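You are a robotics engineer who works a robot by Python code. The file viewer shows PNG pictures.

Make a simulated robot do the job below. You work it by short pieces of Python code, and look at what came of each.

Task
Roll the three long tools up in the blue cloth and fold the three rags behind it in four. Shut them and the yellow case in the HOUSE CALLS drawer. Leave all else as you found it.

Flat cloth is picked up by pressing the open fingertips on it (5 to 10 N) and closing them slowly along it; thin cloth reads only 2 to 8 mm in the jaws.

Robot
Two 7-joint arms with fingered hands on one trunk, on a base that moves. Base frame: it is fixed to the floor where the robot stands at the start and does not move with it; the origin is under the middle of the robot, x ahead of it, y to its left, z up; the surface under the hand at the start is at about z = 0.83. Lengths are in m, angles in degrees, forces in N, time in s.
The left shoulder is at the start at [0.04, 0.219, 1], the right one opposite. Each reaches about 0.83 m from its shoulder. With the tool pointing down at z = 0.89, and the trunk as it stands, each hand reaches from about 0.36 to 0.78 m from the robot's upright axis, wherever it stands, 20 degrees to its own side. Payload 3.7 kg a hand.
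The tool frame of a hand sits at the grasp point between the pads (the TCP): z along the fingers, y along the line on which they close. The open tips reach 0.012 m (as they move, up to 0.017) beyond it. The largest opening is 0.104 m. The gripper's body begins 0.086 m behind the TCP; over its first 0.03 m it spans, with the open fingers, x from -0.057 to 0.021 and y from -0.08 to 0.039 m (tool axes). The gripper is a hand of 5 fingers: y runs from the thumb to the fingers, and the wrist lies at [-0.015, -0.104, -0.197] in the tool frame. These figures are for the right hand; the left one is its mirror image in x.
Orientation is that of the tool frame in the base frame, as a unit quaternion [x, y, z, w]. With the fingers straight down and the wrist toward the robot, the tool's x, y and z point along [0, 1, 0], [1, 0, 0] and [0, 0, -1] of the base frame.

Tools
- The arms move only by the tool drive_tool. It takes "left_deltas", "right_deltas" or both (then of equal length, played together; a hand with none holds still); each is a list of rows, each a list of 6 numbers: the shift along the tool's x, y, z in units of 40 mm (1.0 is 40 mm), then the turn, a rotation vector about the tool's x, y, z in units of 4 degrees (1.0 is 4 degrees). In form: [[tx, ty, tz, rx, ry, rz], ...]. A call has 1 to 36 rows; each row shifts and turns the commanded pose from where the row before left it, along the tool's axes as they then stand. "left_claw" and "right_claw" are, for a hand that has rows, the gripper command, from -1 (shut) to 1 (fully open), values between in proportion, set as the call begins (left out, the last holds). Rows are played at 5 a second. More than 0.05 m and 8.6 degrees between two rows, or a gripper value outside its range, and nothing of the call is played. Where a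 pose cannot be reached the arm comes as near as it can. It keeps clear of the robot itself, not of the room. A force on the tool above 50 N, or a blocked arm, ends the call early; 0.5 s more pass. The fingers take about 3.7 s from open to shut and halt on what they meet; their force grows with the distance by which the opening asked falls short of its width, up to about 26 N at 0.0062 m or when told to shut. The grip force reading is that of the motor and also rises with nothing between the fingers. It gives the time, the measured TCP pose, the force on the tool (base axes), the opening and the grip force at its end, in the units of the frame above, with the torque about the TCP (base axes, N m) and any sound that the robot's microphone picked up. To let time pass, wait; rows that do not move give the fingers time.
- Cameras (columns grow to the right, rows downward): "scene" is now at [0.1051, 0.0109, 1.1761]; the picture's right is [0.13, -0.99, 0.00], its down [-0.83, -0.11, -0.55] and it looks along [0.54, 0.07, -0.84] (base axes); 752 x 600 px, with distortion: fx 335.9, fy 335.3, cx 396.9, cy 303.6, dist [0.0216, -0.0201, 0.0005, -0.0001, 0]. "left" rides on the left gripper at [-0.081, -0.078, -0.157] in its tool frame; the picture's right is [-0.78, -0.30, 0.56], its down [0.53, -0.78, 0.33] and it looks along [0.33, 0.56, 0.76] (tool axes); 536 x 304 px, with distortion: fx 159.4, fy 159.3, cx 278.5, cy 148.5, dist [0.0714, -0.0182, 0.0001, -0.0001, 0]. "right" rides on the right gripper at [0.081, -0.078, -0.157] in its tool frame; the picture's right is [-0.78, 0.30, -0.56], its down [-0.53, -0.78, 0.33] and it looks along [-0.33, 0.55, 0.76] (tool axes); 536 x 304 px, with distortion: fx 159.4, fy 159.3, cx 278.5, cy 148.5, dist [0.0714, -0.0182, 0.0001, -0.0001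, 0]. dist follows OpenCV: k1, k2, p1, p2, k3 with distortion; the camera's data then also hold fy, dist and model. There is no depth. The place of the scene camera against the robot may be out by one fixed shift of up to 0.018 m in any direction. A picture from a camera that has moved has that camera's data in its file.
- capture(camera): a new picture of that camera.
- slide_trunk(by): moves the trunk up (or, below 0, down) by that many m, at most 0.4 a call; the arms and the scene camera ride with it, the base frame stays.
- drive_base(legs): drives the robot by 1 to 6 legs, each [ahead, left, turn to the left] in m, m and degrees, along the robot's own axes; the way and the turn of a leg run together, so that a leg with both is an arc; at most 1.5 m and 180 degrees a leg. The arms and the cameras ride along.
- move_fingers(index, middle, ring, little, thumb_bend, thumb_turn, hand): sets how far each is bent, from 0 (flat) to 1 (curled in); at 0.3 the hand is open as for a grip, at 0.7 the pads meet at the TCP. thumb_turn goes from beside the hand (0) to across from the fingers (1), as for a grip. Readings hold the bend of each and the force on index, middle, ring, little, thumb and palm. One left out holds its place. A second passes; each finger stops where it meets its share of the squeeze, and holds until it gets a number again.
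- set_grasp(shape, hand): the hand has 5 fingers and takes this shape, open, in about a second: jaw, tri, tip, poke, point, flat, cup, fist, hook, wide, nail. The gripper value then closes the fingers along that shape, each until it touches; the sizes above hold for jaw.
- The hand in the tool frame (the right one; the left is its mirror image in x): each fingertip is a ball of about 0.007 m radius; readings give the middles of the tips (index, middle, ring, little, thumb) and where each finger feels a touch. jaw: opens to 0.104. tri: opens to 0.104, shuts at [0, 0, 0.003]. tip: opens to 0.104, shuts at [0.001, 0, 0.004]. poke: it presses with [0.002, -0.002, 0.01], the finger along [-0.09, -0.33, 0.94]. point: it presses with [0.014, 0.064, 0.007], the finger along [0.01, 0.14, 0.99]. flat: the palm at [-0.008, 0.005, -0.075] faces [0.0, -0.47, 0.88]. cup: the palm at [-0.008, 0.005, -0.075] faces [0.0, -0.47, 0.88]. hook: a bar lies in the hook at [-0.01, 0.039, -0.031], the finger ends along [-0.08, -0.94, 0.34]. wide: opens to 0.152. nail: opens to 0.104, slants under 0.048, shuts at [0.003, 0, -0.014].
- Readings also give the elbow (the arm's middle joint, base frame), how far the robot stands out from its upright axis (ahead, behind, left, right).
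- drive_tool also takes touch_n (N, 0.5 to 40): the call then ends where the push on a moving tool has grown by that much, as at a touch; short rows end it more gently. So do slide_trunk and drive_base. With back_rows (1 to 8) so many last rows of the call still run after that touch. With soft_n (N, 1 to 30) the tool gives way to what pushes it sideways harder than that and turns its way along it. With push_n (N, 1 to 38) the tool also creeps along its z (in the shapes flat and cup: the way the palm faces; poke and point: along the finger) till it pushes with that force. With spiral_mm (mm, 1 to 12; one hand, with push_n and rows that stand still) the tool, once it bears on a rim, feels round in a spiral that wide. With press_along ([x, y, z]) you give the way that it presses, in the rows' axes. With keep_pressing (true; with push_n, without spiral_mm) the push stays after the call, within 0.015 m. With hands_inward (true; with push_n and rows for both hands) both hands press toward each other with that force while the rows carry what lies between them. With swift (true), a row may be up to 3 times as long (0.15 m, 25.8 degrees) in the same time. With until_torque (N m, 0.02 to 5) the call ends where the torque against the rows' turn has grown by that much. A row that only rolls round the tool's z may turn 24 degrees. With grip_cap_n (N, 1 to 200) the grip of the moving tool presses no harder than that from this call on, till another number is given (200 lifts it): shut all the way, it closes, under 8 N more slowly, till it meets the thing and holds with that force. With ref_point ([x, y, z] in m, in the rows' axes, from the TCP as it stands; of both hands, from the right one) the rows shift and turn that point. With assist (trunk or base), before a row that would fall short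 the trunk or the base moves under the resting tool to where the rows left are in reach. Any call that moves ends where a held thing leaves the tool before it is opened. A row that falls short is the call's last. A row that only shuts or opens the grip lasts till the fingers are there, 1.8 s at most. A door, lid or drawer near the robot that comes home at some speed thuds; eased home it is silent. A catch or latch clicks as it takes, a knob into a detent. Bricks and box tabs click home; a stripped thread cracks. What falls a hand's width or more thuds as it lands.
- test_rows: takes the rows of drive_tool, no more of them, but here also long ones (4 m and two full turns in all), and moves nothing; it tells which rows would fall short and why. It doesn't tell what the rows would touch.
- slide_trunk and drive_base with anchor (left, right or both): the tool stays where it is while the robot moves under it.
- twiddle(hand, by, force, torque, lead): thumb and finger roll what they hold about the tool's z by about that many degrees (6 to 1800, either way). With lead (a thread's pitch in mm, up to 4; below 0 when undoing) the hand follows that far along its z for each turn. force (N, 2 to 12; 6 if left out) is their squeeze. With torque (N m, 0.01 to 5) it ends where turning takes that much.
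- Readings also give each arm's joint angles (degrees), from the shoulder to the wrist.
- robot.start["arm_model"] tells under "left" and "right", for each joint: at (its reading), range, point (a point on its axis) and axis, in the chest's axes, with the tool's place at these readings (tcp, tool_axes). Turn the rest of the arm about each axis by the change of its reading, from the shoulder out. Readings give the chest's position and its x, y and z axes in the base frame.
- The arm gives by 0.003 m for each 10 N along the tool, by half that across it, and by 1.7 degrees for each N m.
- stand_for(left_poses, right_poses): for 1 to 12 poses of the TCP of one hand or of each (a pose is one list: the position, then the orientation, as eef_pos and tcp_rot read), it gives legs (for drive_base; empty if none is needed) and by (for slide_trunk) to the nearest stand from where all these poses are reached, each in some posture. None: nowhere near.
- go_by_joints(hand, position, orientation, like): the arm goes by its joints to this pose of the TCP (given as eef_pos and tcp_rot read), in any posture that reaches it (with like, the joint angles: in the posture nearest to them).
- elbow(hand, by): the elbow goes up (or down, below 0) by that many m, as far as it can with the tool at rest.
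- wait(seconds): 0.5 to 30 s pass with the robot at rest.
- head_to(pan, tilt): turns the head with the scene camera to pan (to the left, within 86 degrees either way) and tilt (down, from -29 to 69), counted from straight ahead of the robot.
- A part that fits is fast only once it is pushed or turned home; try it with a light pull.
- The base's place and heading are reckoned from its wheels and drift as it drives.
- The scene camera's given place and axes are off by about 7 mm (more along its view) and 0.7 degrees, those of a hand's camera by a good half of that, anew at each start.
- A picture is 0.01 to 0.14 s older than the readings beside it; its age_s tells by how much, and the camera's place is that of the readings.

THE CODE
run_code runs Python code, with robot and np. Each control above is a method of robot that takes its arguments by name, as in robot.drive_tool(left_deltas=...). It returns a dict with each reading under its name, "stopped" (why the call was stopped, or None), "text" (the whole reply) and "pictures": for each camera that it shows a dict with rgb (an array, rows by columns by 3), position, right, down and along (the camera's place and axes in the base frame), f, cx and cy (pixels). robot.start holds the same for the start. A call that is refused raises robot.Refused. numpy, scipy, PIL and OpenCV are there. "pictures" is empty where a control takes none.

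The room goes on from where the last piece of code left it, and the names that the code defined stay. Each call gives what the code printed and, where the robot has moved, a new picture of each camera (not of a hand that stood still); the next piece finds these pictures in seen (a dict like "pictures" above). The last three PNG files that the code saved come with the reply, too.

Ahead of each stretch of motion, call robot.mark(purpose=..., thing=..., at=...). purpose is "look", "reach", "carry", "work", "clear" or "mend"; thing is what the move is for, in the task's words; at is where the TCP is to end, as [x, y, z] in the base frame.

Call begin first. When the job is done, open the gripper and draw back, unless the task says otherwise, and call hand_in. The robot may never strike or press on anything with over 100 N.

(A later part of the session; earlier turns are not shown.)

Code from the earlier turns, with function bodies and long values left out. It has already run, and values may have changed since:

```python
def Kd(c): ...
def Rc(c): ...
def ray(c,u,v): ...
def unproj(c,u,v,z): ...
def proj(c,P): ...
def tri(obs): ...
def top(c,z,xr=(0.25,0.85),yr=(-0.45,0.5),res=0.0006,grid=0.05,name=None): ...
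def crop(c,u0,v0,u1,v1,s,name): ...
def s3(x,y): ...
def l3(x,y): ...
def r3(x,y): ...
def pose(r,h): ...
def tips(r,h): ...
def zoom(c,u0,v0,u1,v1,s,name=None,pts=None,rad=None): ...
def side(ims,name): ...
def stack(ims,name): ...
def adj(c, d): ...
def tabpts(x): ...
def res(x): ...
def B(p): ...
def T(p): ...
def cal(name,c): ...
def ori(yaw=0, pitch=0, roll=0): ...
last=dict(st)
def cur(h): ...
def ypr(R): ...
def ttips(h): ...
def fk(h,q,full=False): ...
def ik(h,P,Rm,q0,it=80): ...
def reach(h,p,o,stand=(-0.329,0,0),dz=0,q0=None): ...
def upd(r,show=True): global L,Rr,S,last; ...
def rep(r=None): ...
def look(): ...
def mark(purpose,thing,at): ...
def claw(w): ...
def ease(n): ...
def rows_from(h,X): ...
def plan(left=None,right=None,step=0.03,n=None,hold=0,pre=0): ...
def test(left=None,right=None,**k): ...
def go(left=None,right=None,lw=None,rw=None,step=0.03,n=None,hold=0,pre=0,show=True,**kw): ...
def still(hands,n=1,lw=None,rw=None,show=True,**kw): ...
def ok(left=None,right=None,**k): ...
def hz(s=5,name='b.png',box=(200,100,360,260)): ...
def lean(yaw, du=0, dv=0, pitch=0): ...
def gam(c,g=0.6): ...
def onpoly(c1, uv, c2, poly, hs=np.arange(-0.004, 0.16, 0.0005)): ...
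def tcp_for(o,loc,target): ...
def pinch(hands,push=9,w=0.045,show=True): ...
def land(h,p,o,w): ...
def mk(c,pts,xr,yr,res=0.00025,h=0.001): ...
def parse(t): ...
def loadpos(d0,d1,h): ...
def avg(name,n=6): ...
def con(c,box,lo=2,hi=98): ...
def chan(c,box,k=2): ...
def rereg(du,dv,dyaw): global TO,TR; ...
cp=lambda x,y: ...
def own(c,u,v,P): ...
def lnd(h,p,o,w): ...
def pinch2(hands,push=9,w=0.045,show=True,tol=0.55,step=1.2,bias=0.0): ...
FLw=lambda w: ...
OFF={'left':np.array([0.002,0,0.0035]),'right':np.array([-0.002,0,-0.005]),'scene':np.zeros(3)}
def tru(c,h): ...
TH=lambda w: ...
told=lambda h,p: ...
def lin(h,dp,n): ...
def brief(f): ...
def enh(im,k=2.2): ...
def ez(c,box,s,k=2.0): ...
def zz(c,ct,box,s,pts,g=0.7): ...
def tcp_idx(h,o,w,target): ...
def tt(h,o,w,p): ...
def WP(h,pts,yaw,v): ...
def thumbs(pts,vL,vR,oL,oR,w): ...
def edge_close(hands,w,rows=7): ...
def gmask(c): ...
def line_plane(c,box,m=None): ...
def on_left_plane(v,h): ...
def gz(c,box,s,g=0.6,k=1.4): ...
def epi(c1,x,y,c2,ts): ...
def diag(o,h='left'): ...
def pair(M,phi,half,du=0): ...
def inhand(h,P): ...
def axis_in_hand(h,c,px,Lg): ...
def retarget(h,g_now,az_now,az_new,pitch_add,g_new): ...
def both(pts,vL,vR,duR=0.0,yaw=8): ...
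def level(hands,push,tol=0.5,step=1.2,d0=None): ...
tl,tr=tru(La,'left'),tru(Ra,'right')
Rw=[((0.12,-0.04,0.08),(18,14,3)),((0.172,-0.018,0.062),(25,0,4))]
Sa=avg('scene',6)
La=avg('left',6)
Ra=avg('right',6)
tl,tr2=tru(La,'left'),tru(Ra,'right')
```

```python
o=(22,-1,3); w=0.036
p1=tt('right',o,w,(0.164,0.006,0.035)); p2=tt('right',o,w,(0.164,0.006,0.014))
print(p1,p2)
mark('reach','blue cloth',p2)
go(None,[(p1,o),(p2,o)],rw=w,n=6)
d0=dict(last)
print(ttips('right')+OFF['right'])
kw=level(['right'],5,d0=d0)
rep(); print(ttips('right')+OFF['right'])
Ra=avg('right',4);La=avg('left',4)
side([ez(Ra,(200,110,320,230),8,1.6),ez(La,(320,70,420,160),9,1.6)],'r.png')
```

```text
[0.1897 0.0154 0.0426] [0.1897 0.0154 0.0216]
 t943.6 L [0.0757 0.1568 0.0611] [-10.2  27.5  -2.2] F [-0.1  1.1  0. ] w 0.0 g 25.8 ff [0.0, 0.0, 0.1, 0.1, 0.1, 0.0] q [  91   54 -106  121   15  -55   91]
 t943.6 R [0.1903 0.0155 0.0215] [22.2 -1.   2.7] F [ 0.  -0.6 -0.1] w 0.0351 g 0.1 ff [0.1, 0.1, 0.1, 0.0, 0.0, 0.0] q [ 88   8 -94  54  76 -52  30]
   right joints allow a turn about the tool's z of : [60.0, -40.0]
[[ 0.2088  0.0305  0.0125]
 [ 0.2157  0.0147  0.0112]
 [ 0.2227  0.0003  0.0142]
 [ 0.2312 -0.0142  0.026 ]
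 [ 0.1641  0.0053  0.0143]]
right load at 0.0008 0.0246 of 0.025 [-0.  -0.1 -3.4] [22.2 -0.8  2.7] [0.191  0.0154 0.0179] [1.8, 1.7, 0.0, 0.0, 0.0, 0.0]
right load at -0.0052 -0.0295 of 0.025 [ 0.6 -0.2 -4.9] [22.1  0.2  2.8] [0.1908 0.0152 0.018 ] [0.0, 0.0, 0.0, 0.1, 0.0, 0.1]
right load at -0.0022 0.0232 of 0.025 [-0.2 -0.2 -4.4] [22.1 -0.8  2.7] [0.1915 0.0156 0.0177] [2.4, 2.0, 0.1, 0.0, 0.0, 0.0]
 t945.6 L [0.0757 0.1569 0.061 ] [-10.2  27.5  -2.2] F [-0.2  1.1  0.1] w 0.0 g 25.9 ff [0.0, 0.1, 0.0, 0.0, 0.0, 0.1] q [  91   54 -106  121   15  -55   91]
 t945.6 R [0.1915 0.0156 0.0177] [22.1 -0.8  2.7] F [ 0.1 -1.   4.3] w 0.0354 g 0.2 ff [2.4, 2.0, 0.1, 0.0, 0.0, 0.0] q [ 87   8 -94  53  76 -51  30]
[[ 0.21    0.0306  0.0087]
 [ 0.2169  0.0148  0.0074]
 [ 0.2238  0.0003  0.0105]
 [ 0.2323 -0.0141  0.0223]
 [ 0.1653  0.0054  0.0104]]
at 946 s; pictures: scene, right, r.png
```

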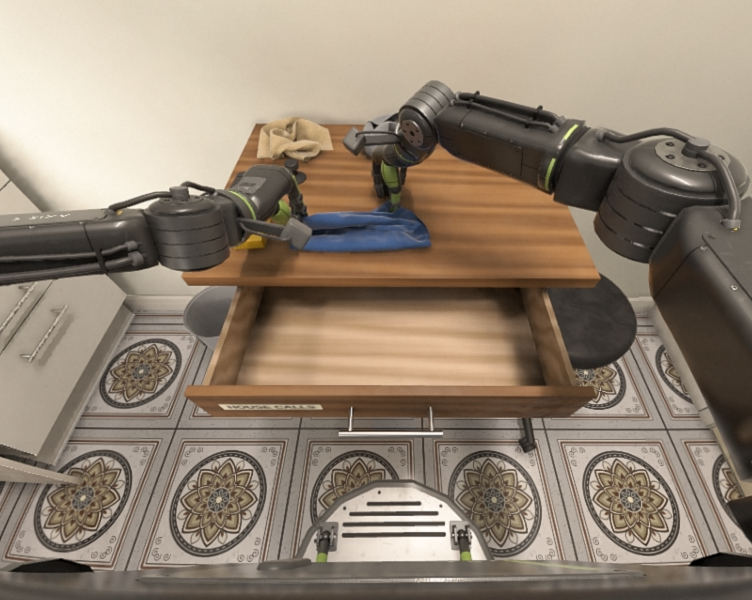

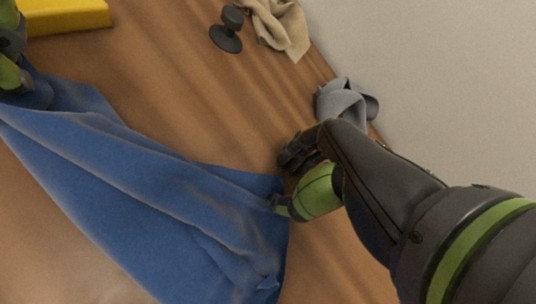

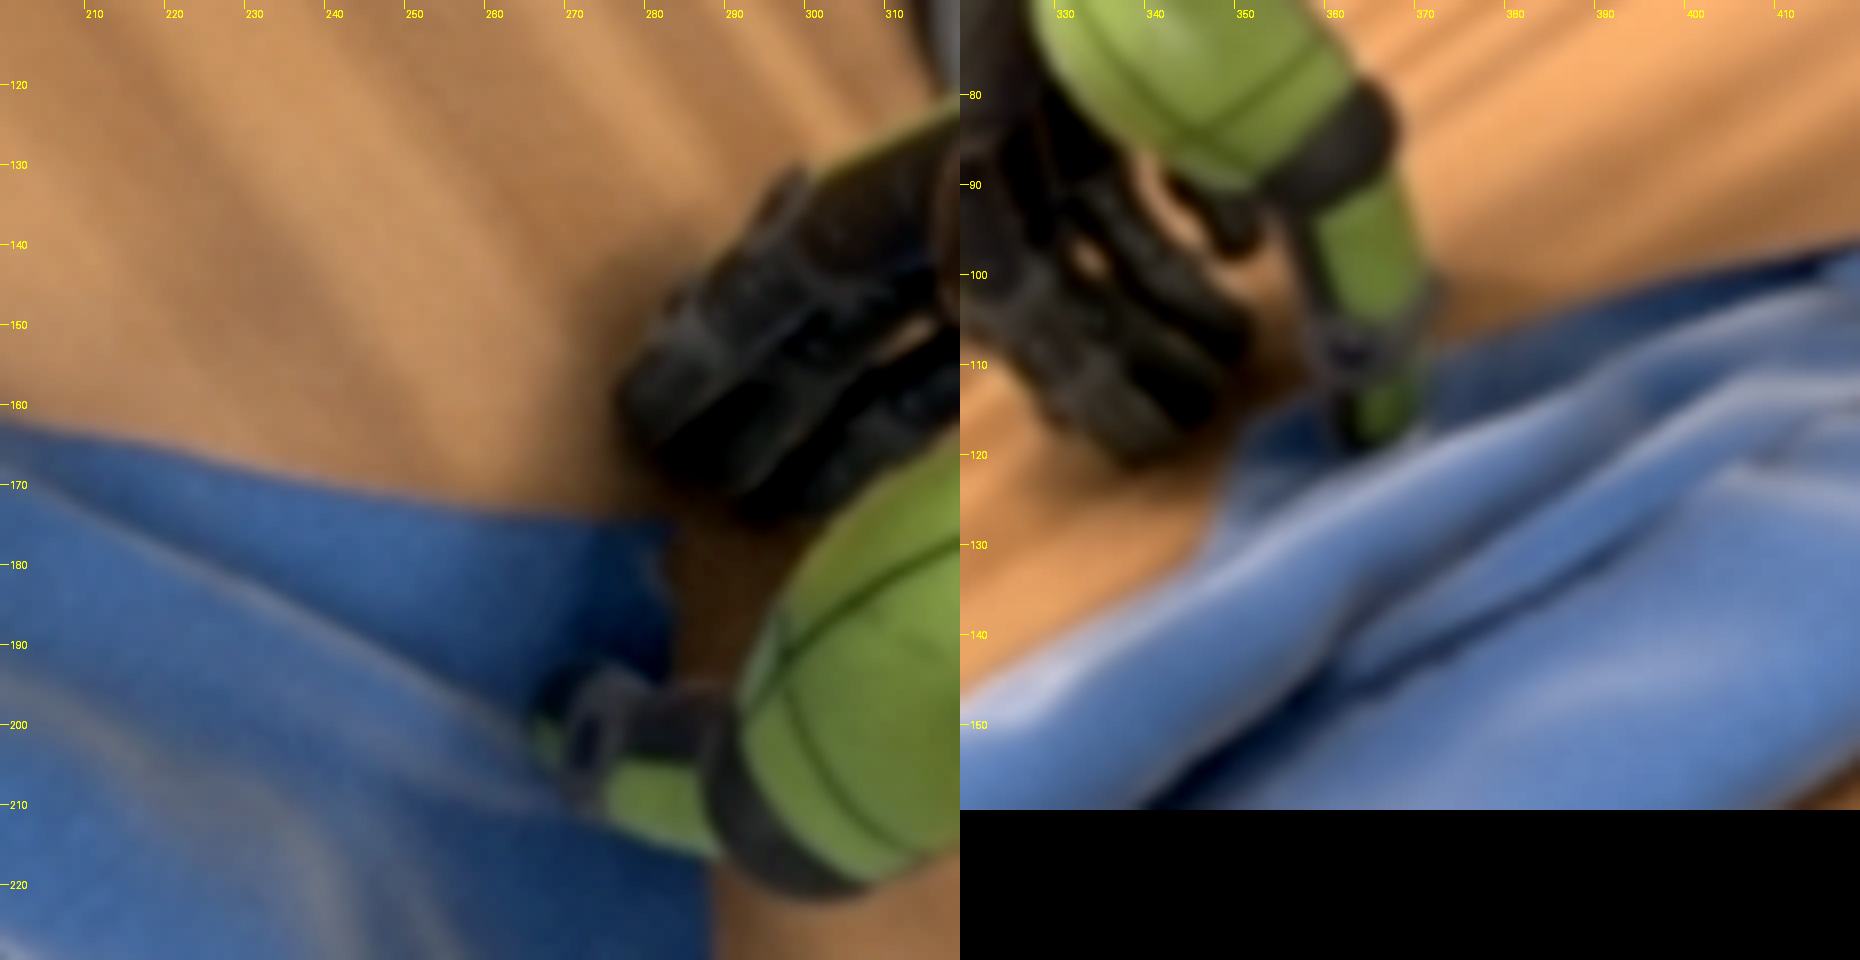

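```python
w=0.036; rows=7
rr=[[0,-(w/2-0.0045)/0.04/rows,0,0.5/4 if i==0 else 0,0,0] for i in range(rows)]+[[0.]*6]*3
r=robot.drive_tool(right_deltas=rr,right_claw=-1.,push_n=5,**kw); upd(r)
print(ttips('right')+OFF['right'])
Ra=avg('right',4);La=avg('left',4)
side([ez(Ra,(200,110,320,230),8,1.6),ez(La,(320,70,420,160),9,1.6)],'r.png')
```

```text
t951.0 L [0.0756 0.1567 0.0612] [-10.2  27.5  -2.2] F [-0.2  1.1  0.1] w 0.0 g 26.0 ff [0.0, 0.0, 0.0, 0.0, 0.0, 0.1] q [  91   54 -106  121   15  -55   91]
 t951.0 R [0.1787 0.0102 0.0177] [22.  -1.4  3. ] F [-0.4 -0.3  4.1] w 0.0 g 26.5 ff [0.1, 0.0, 0.1, 0.0, 0.2, 0.0] q [ 88  10 -94  58  74 -52  33]
   left_mean force : [-0.06, 1.08, 0.07]
   right_mean force : [0.43, -0.12, 5.12]
   right joints allow a turn about the tool's z of : [70.0, -40.0]
[[ 0.1767  0.0167  0.0089]
 [ 0.1846  0.0013  0.0081]
 [ 0.1865 -0.0158  0.0103]
 [ 0.1948 -0.03    0.0225]
 [ 0.171   0.0065  0.0101]]
at 951 s; pictures: scene, right, r.png
```

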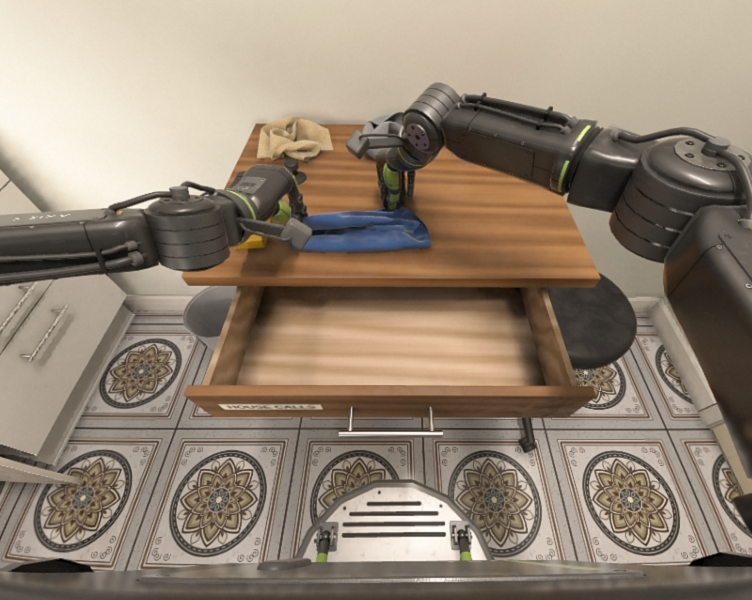

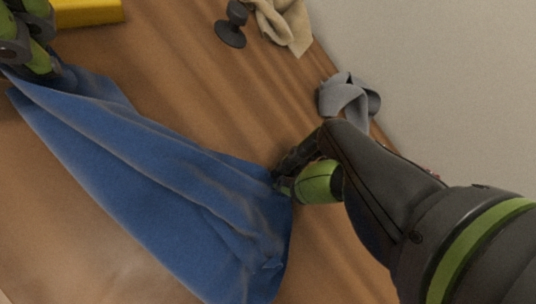

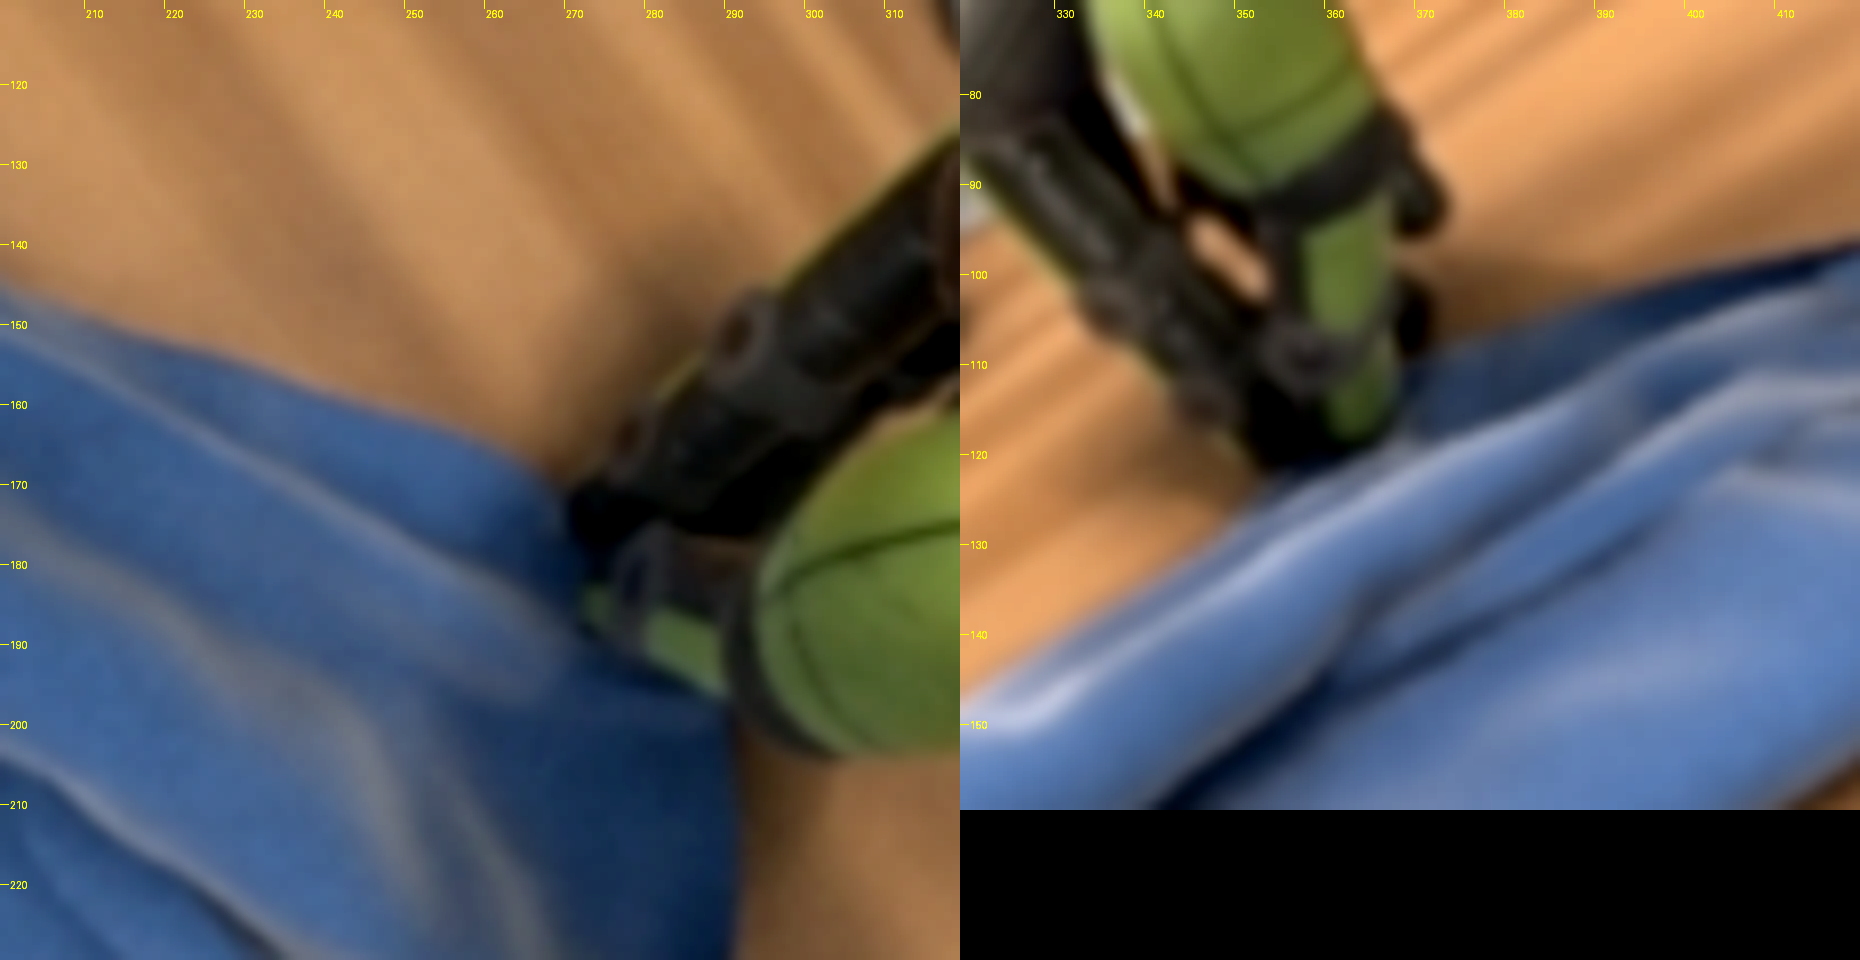

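```python
Rw=[((0.172,0.0,0.04),(20,2,3)),((0.145,-0.028,0.072),(14,12,2)),((0.10,-0.044,0.083),(10,24,1.5))]
Lw=[((0.078,0.157,0.063),(-10,27,-2)),((0.086,0.158,0.067),(-10,26,-2)),((0.092,0.159,0.071),(-10,25,-2))]
if ok(Lw,Rw):
    mark('work','blue cloth',Rw[-1][0])
    go(Lw,Rw,n=10)
look()
Sa=avg('scene',4); La=avg('left',4); Ra=avg('right',4)
gz(Sa,(280,170,450,265),10,0.7,1.4).save('s.png')
gz(La,(260,40,500,250),6,0.7,1.4).save('l.png')
gz(Ra,(50,20,310,250),6,0.6,1.4).save('r.png')
```

```text
t956.7 L [0.0917 0.1587 0.071 ] [-10.1  24.8  -1.8] F [-0.   0.7 -0.2] w 0.0 g 25.7 ff [0.0, 0.0, 0.0, 0.0, 0.1, 0.0] q [  96   52 -107  117   23  -52   87]
 t956.7 R [ 0.1    -0.0448  0.0811] [10.2 23.8  1.2] F [-0.1 -0.1 -0.2] w 0.0 g 25.7 ff [0.1, 0.1, 0.1, 0.1, 0.0, 0.0] q [ 90  33 -97 110  26 -67  86]
   left joints allow a turn about the tool's z of : [50.0, -120.0]
   right joints allow a turn about the tool's z of : [110.0, -50.0]
at 957 s; pictures: scene, right, left, s.png, l.png, r.png
```

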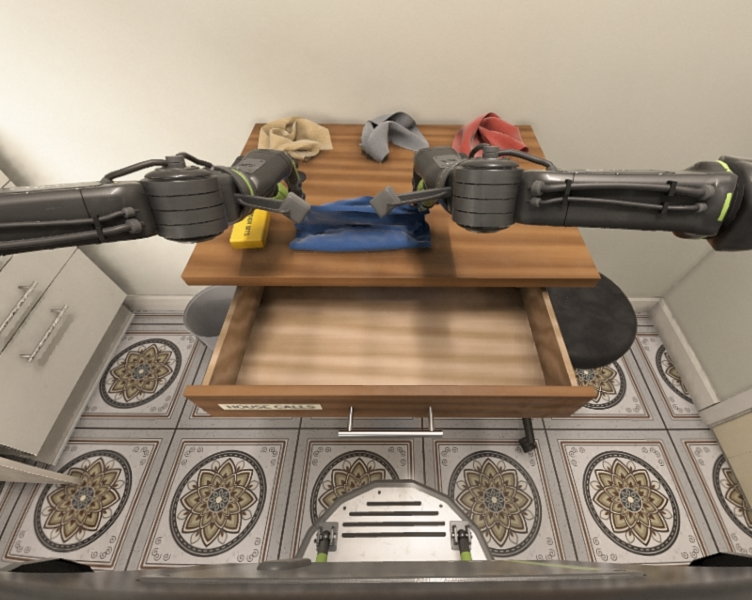

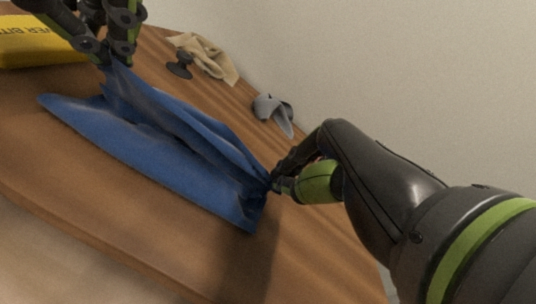

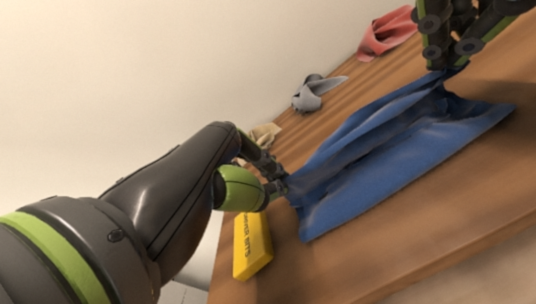

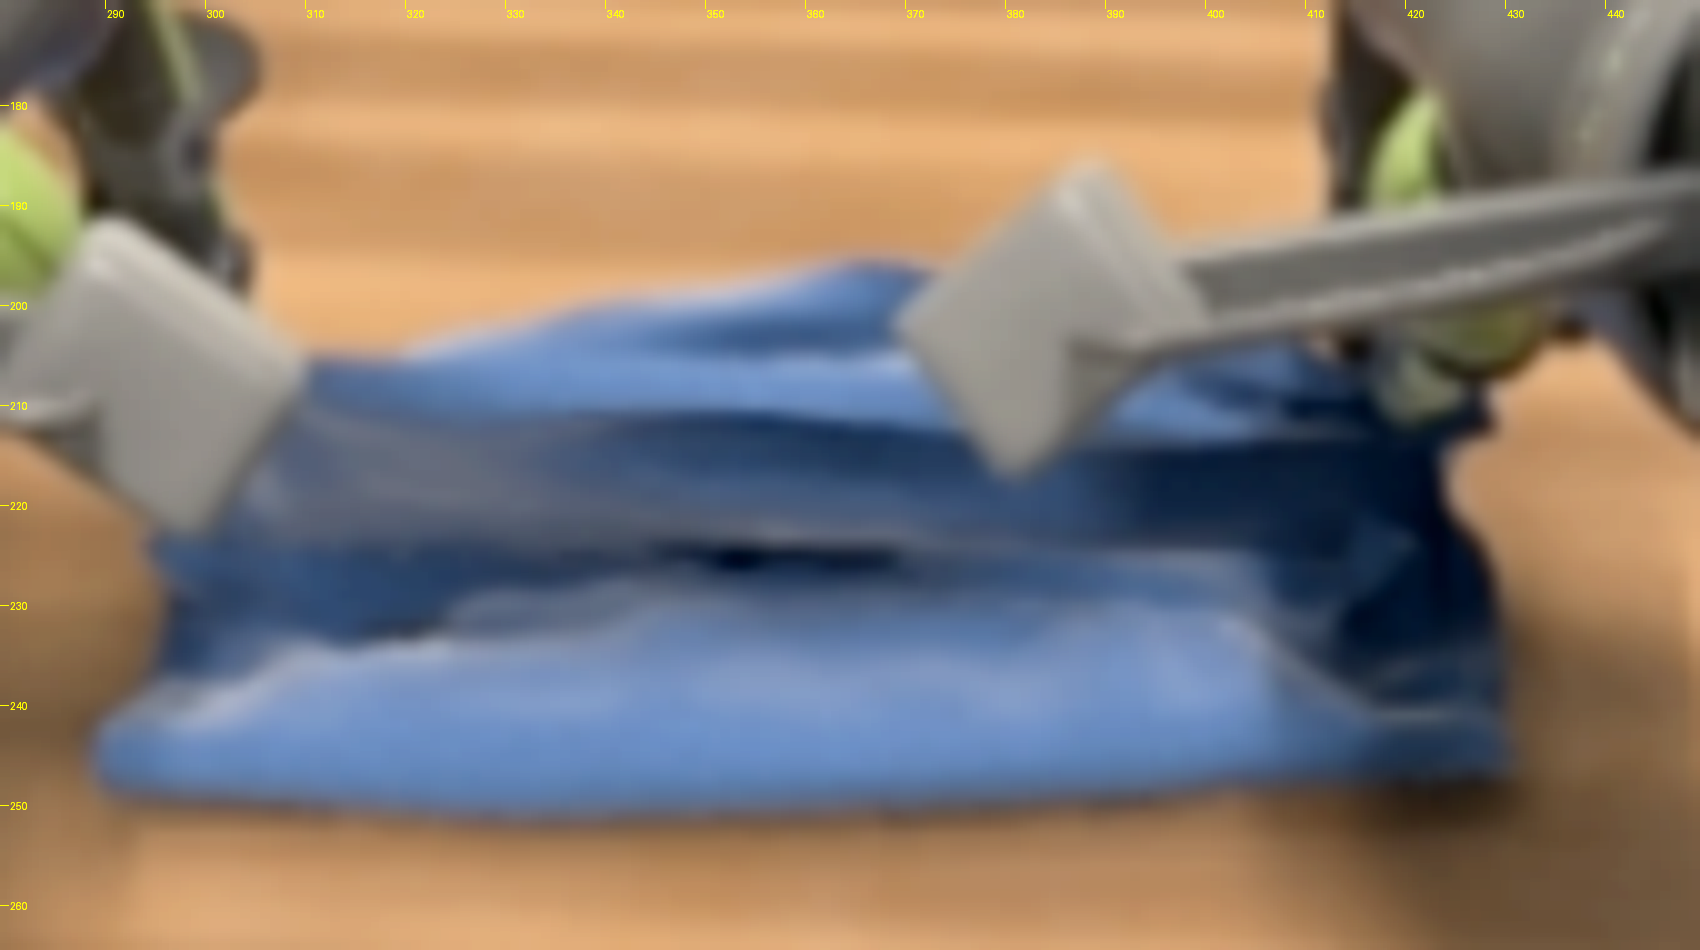

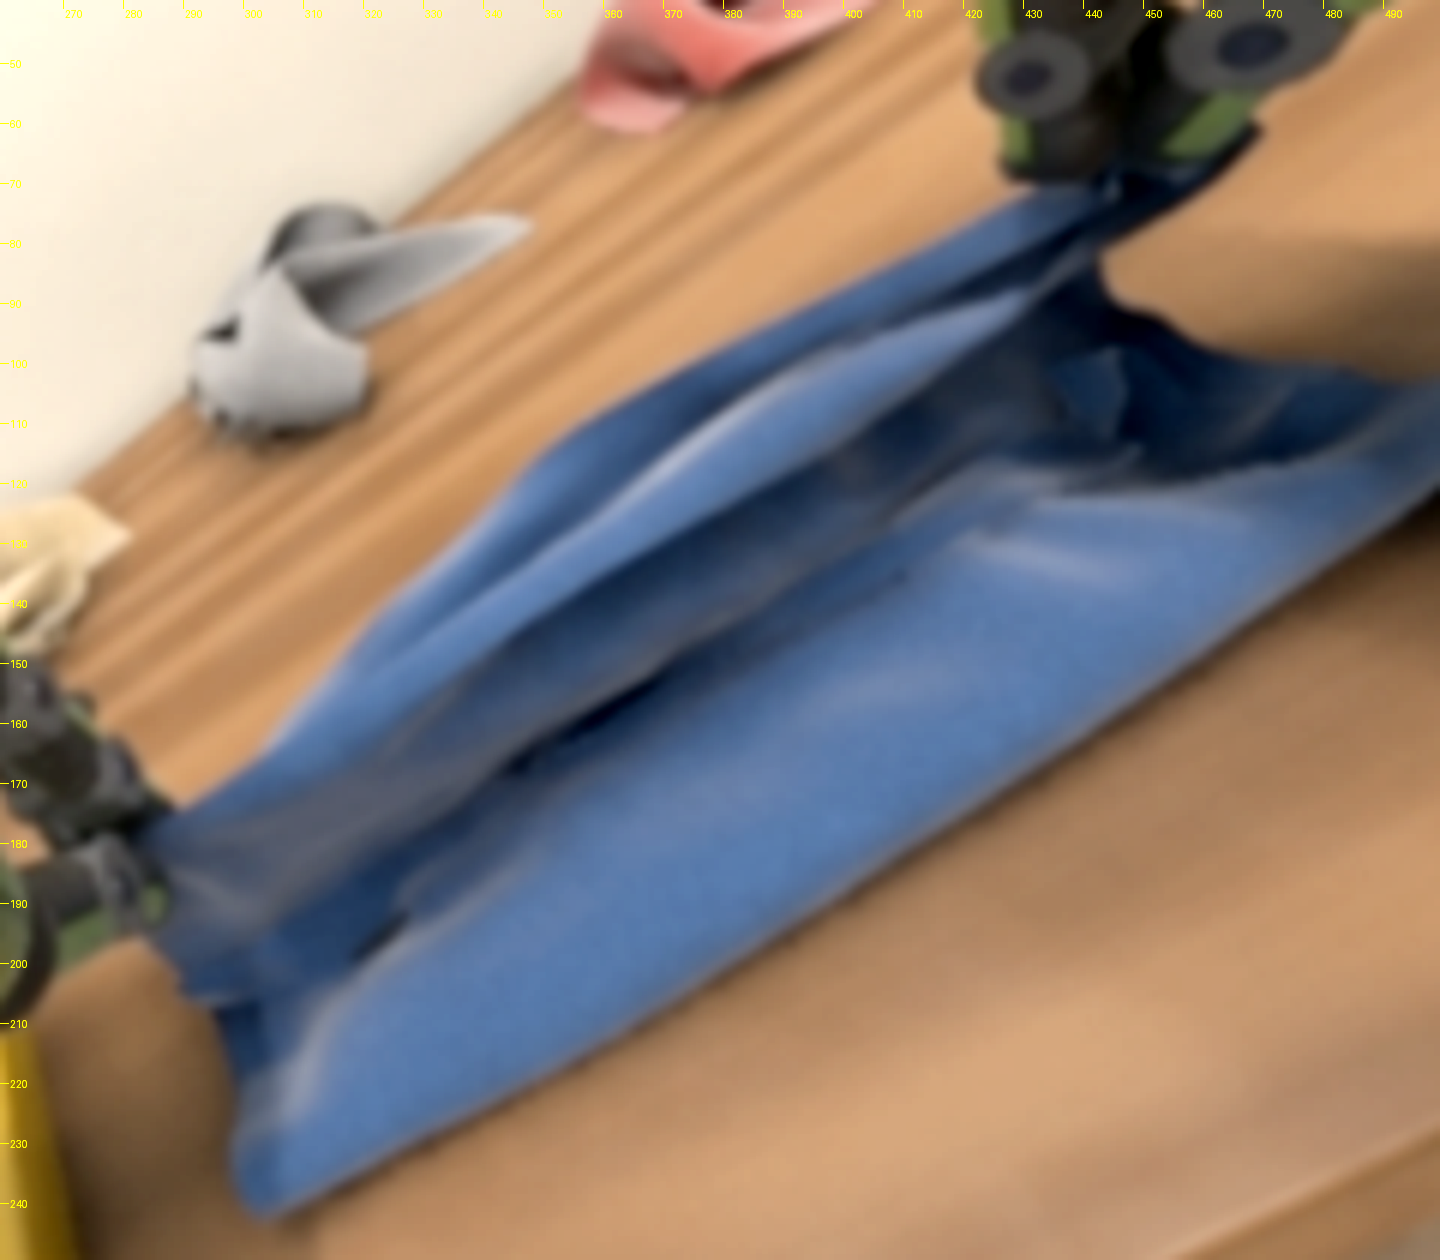

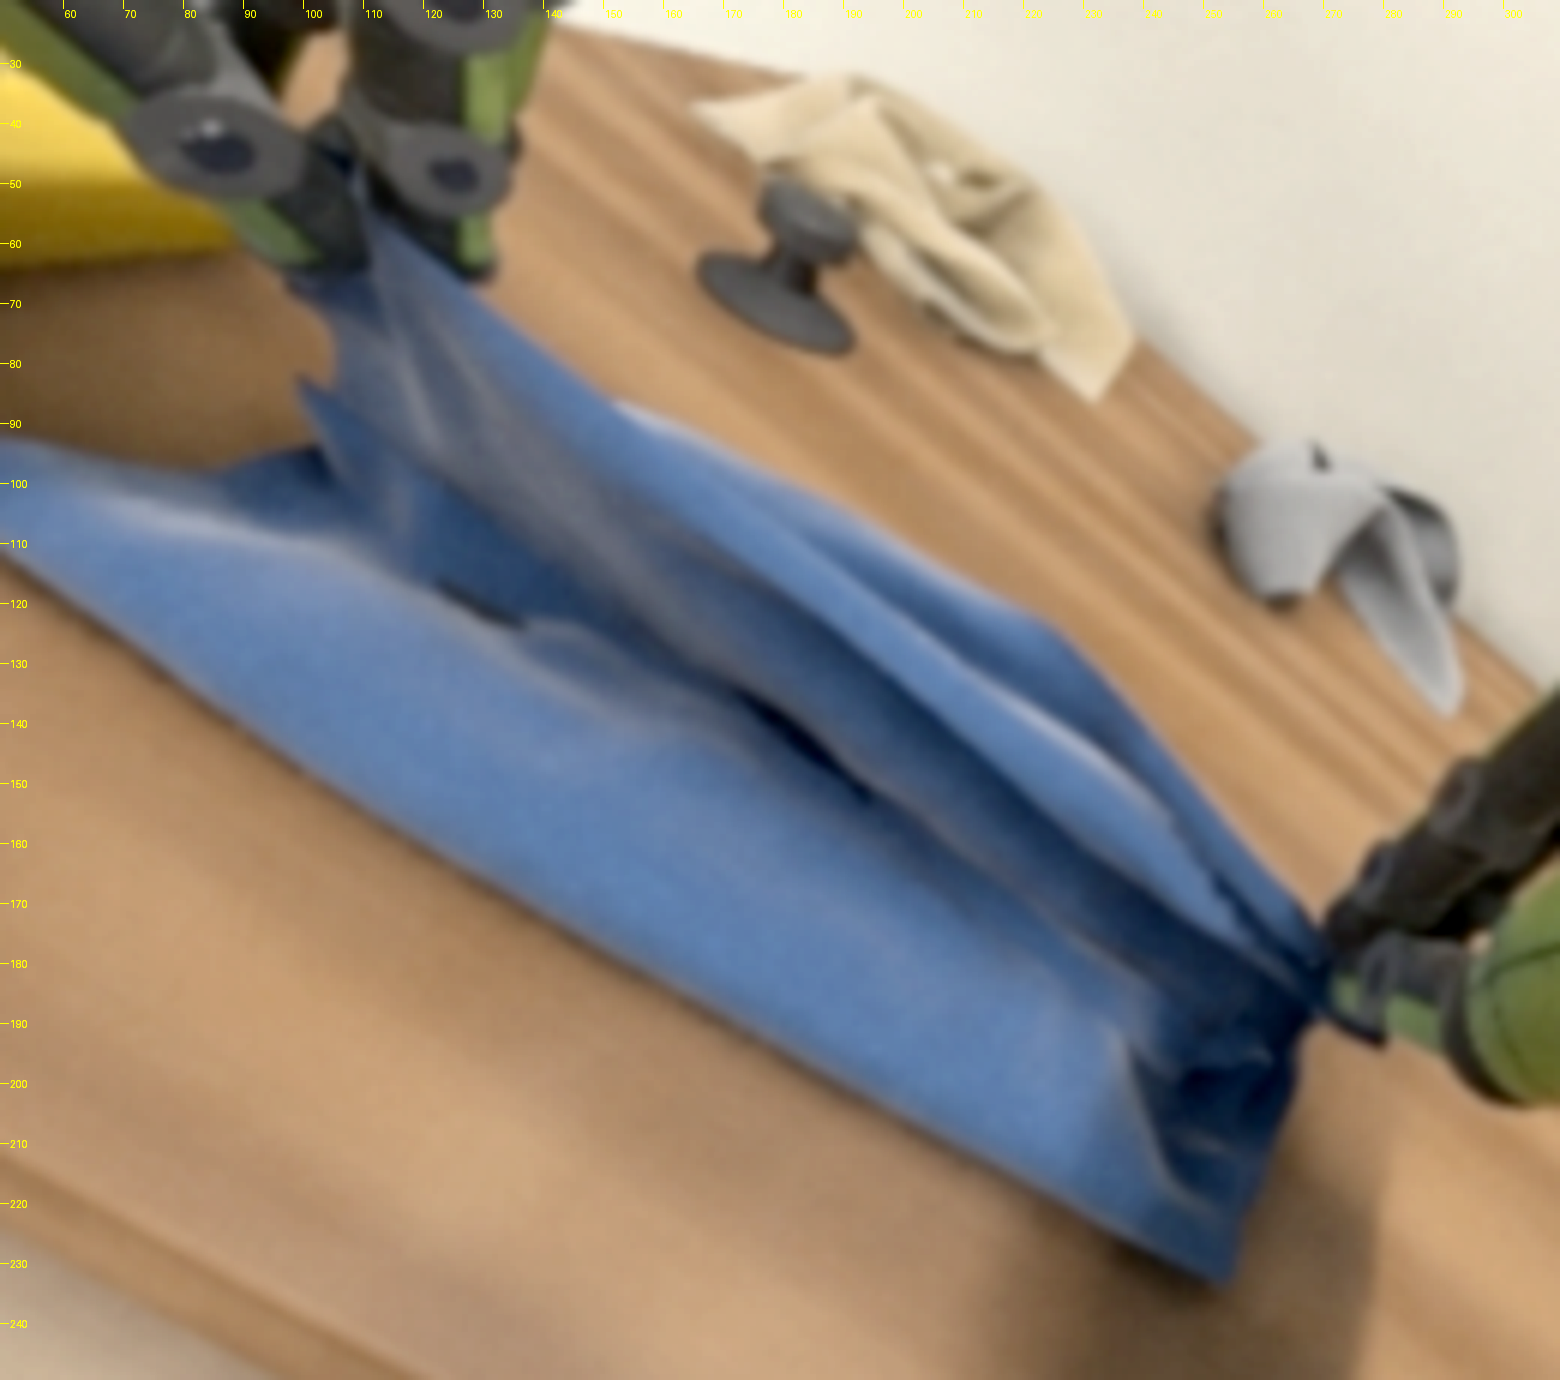

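```python
Rw=[((0.078,-0.045,0.079),(10,33,1.5)),((0.056,-0.045,0.066),(10,45,1))]
Lw=[((0.072,0.158,0.068),(-10,33,-2)),((0.052,0.157,0.055),(-10,45,-1))]
if ok(Lw,Rw):
    mark('work','blue cloth',Rw[-1][0])
    go(Lw,Rw,n=8)
def shots(sb=(280,170,450,285),lb=(250,40,520,270),rb=(30,20,310,260)):
    global Sa,La,Ra
    Sa=avg('scene',4); La=avg('left',4); Ra=avg('right',4)
    gz(Sa,sb,8,0.7,1.4).save('s.png')
    gz(La,lb,5,0.7,1.4).save('l.png')
    gz(Ra,rb,5,0.6,1.4).save('r.png')
shots()
```

```text
t962.3 L [0.0529 0.1565 0.0545] [-10.   45.3  -1.1] F [-0.1  1.2 -0.1] w 0.0 g 25.2 ff [0.0, 0.0, 0.0, 0.0, 0.0, 0.0] q [  77   56 -106  127  -22  -64  106]
 t962.3 R [ 0.0556 -0.0445  0.0658] [10.  45.1  0.9] F [-0.4 -0.3  0.2] w 0.0 g 25.4 ff [0.0, 0.1, 0.1, 0.1, 0.0, 0.0] q [  79   35 -105  123  -14  -80  102]
   left joints allow a turn about the tool's z of : [320.0, -90.0]
   right joints allow a turn about the tool's z of : [90.0, -250.0]
at 963 s; pictures: scene, right, left, s.png, l.png, r.png
```

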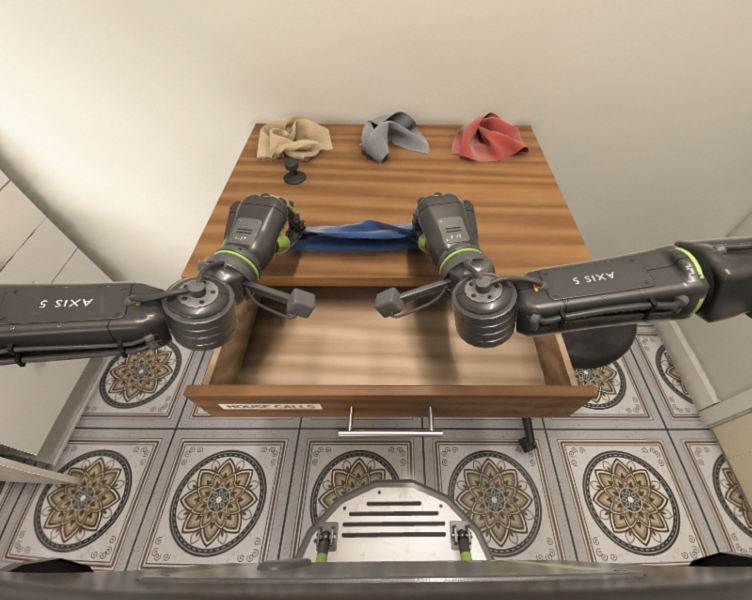

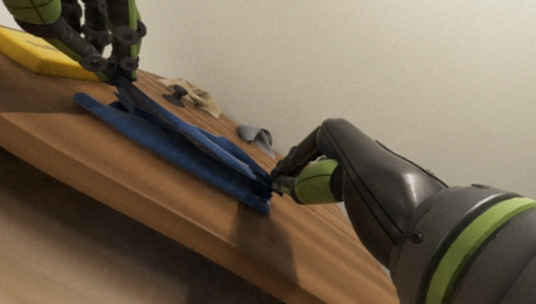

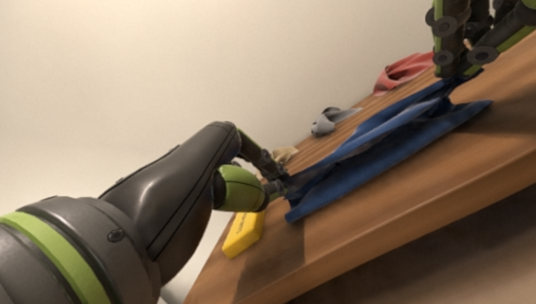

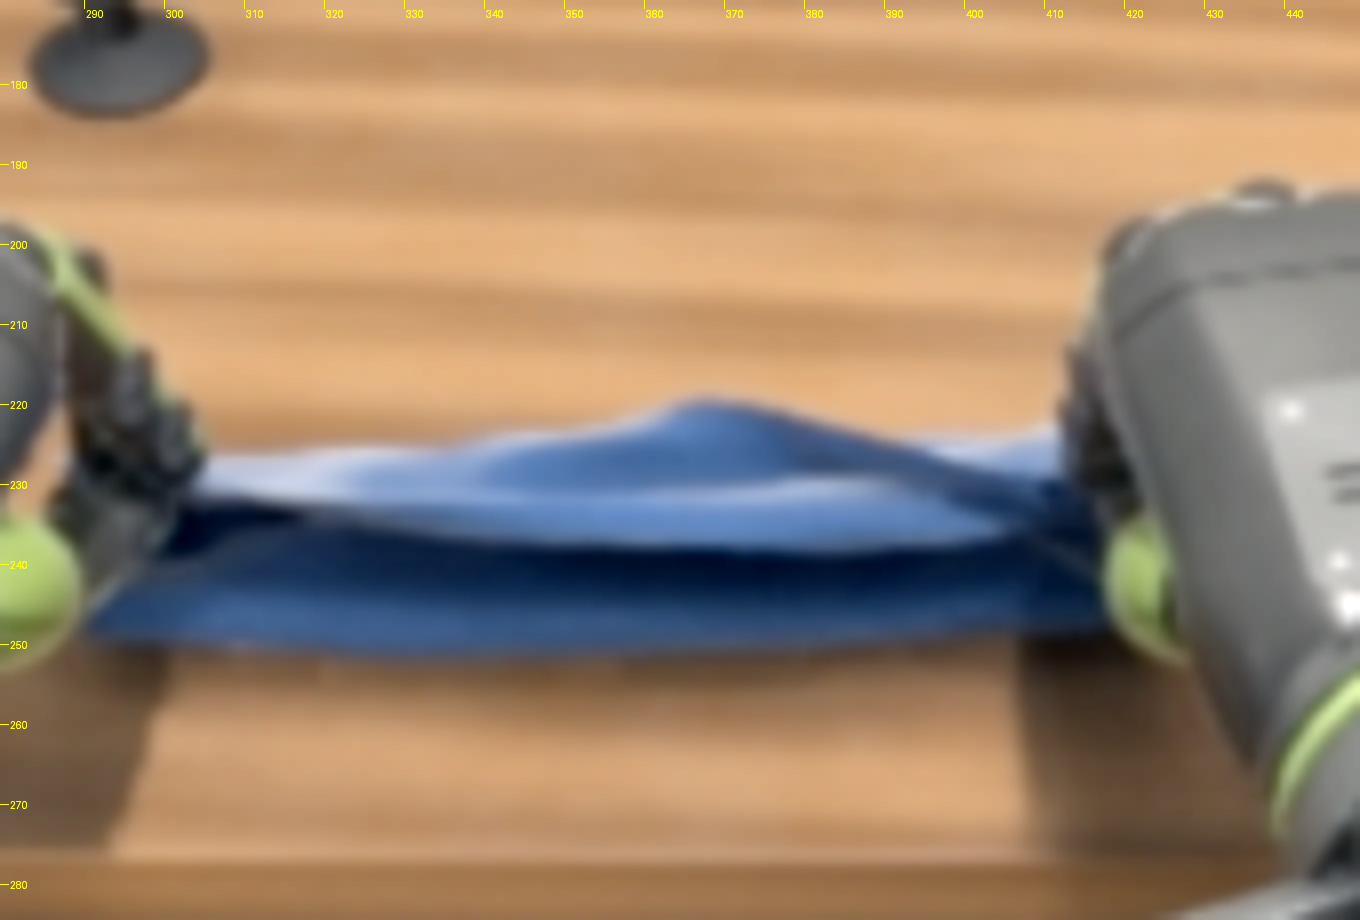

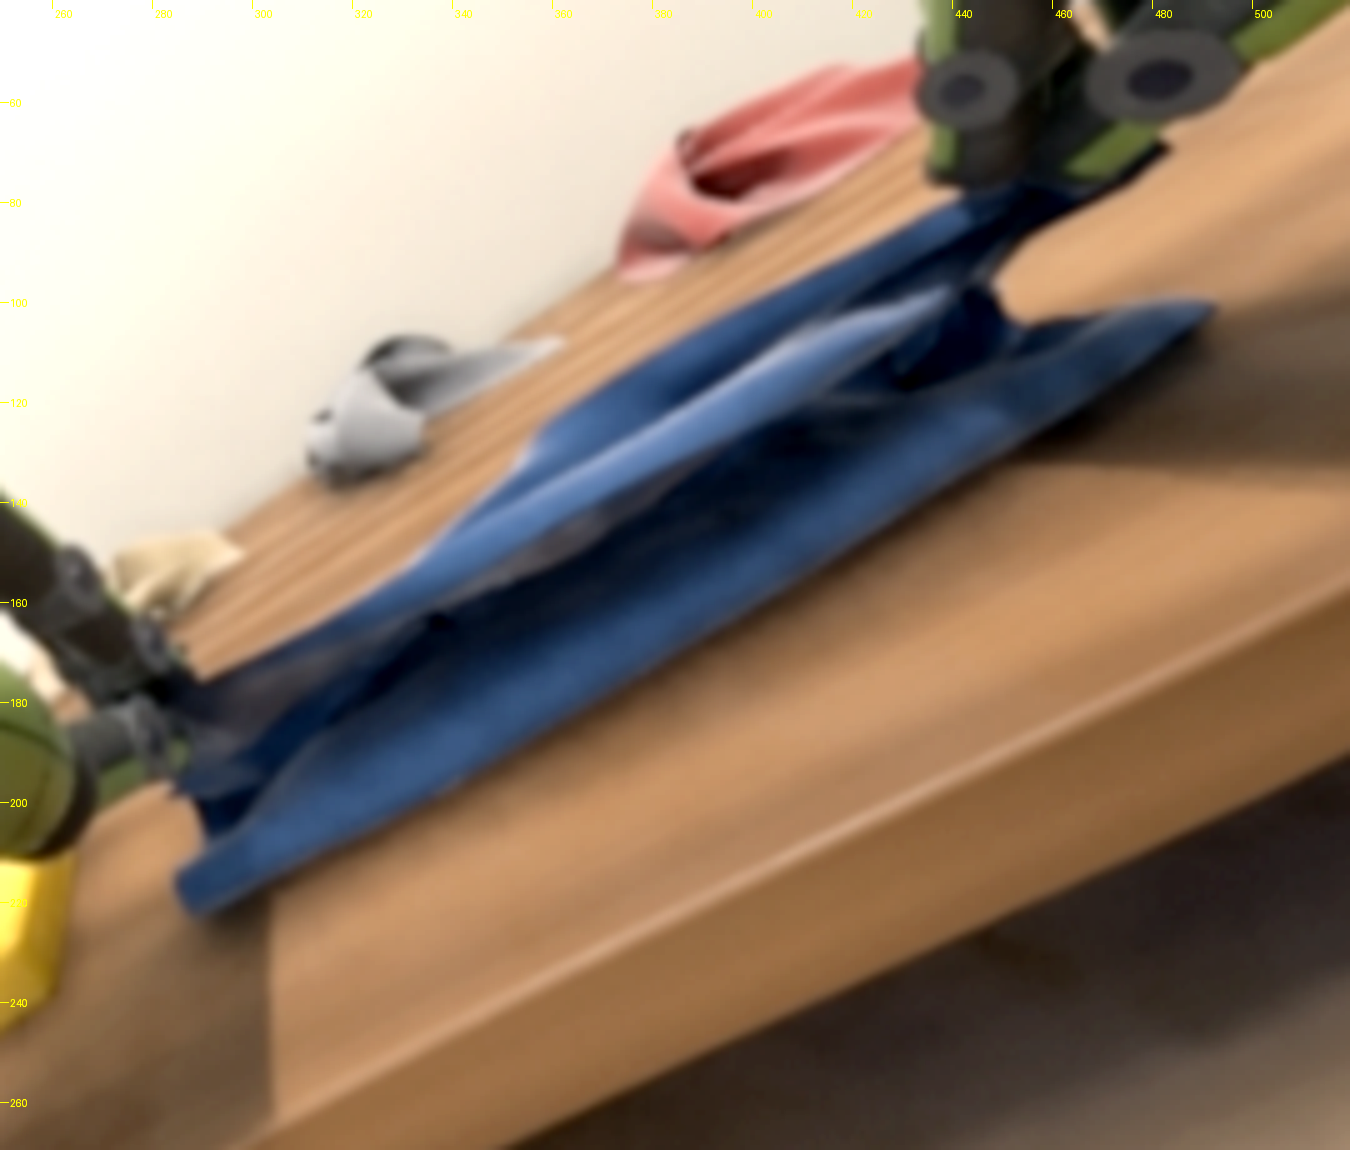

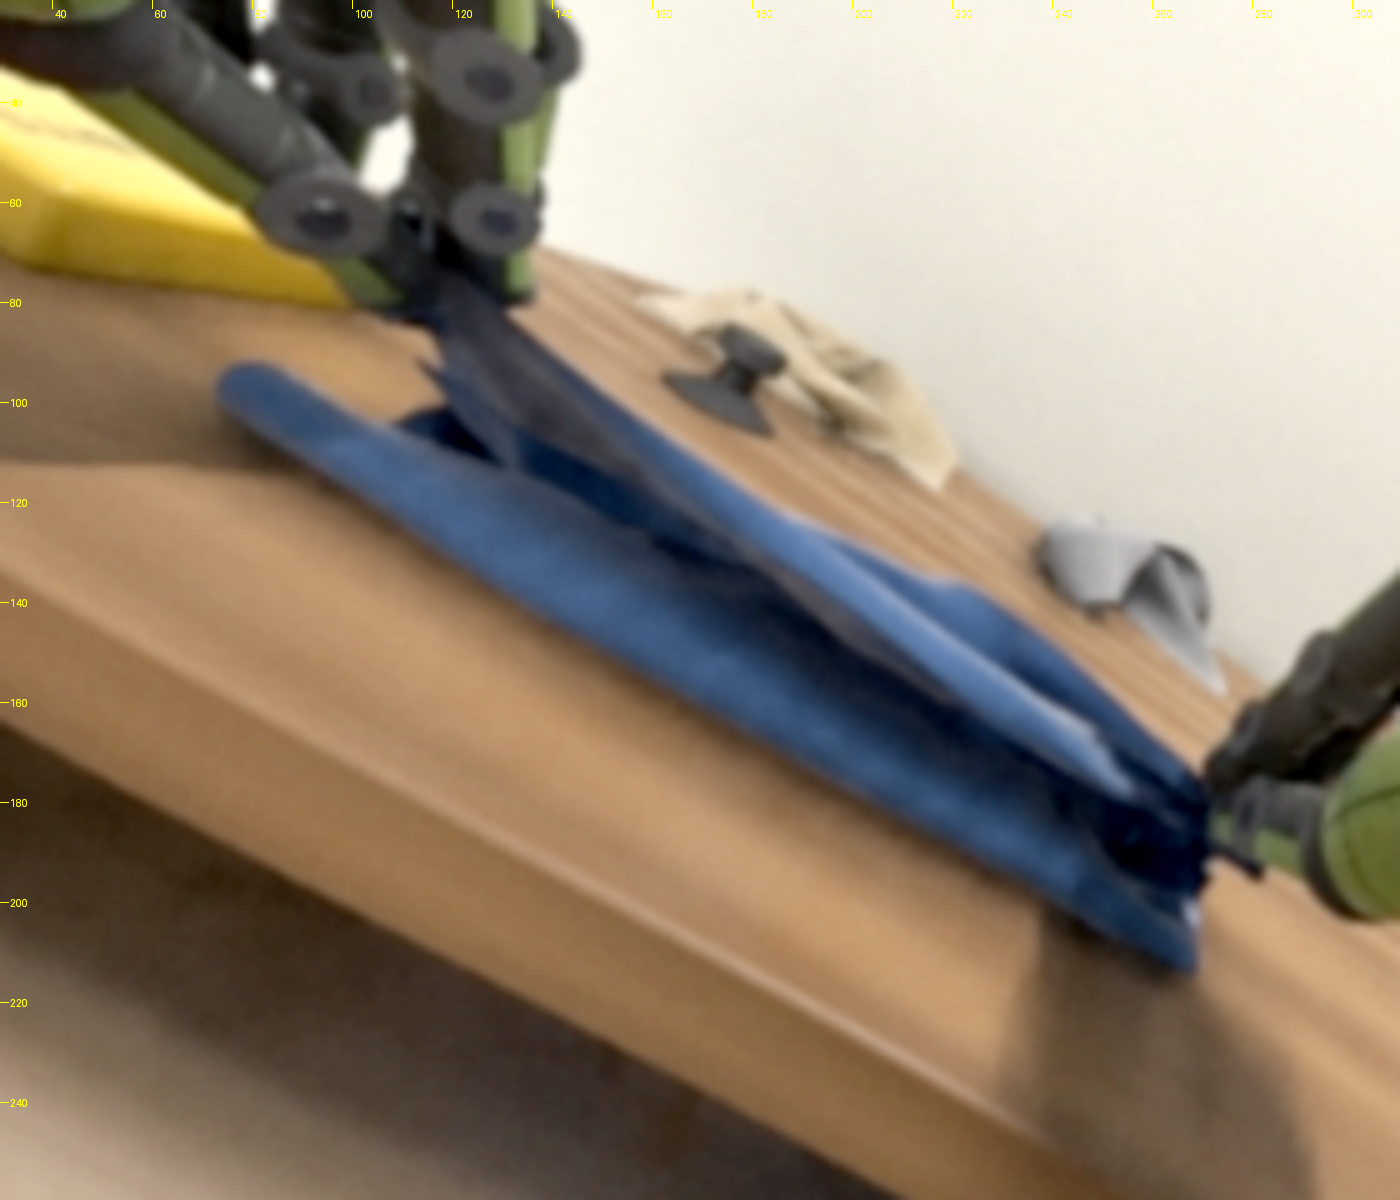

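```python
Rw=[((0.046,-0.058,0.062),(10,47,1))]
Lw=[((0.046,0.162,0.053),(-10,47,-1))]
if ok(Lw,Rw):
    mark('work','blue cloth',Rw[-1][0])
    r=go(Lw,Rw,n=6,touch_n=2.5,hold=2)
shots()
```

```text
STOPPED: stopped in row 6 (left hand): the force on the tool changed by as much as was asked; the commanded pose now lies on the row's line, as far along as the tool got
 t967.4 L [0.0472 0.1599 0.0533] [-10.1  46.4  -1.1] F [-0.2 -1.2  0.1] w 0.0 g 26.2 ff [0.0, 0.0, 0.0, 0.0, 0.1, 0.1] q [  76   58 -106  128  -25  -64  106]
 t967.4 R [ 0.0482 -0.0532  0.0625] [10.3 46.3  1.3] F [-0.5  2.   0.2] w 0.0 g 25.9 ff [0.0, 0.0, 0.1, 0.1, 0.0, 0.0] q [  77   36 -105  124  -17  -80  103]
   left joints allow a turn about the tool's z of : [310.0, -90.0]
   right joints allow a turn about the tool's z of : [90.0, -340.0]
   stopped in row 6 (left hand) : the force on the tool changed by as much as was asked; the commanded pose now lies on the row's line, as far along as the tool got
at 967 s; pictures: scene, right, left, s.png, l.png, r.png
```

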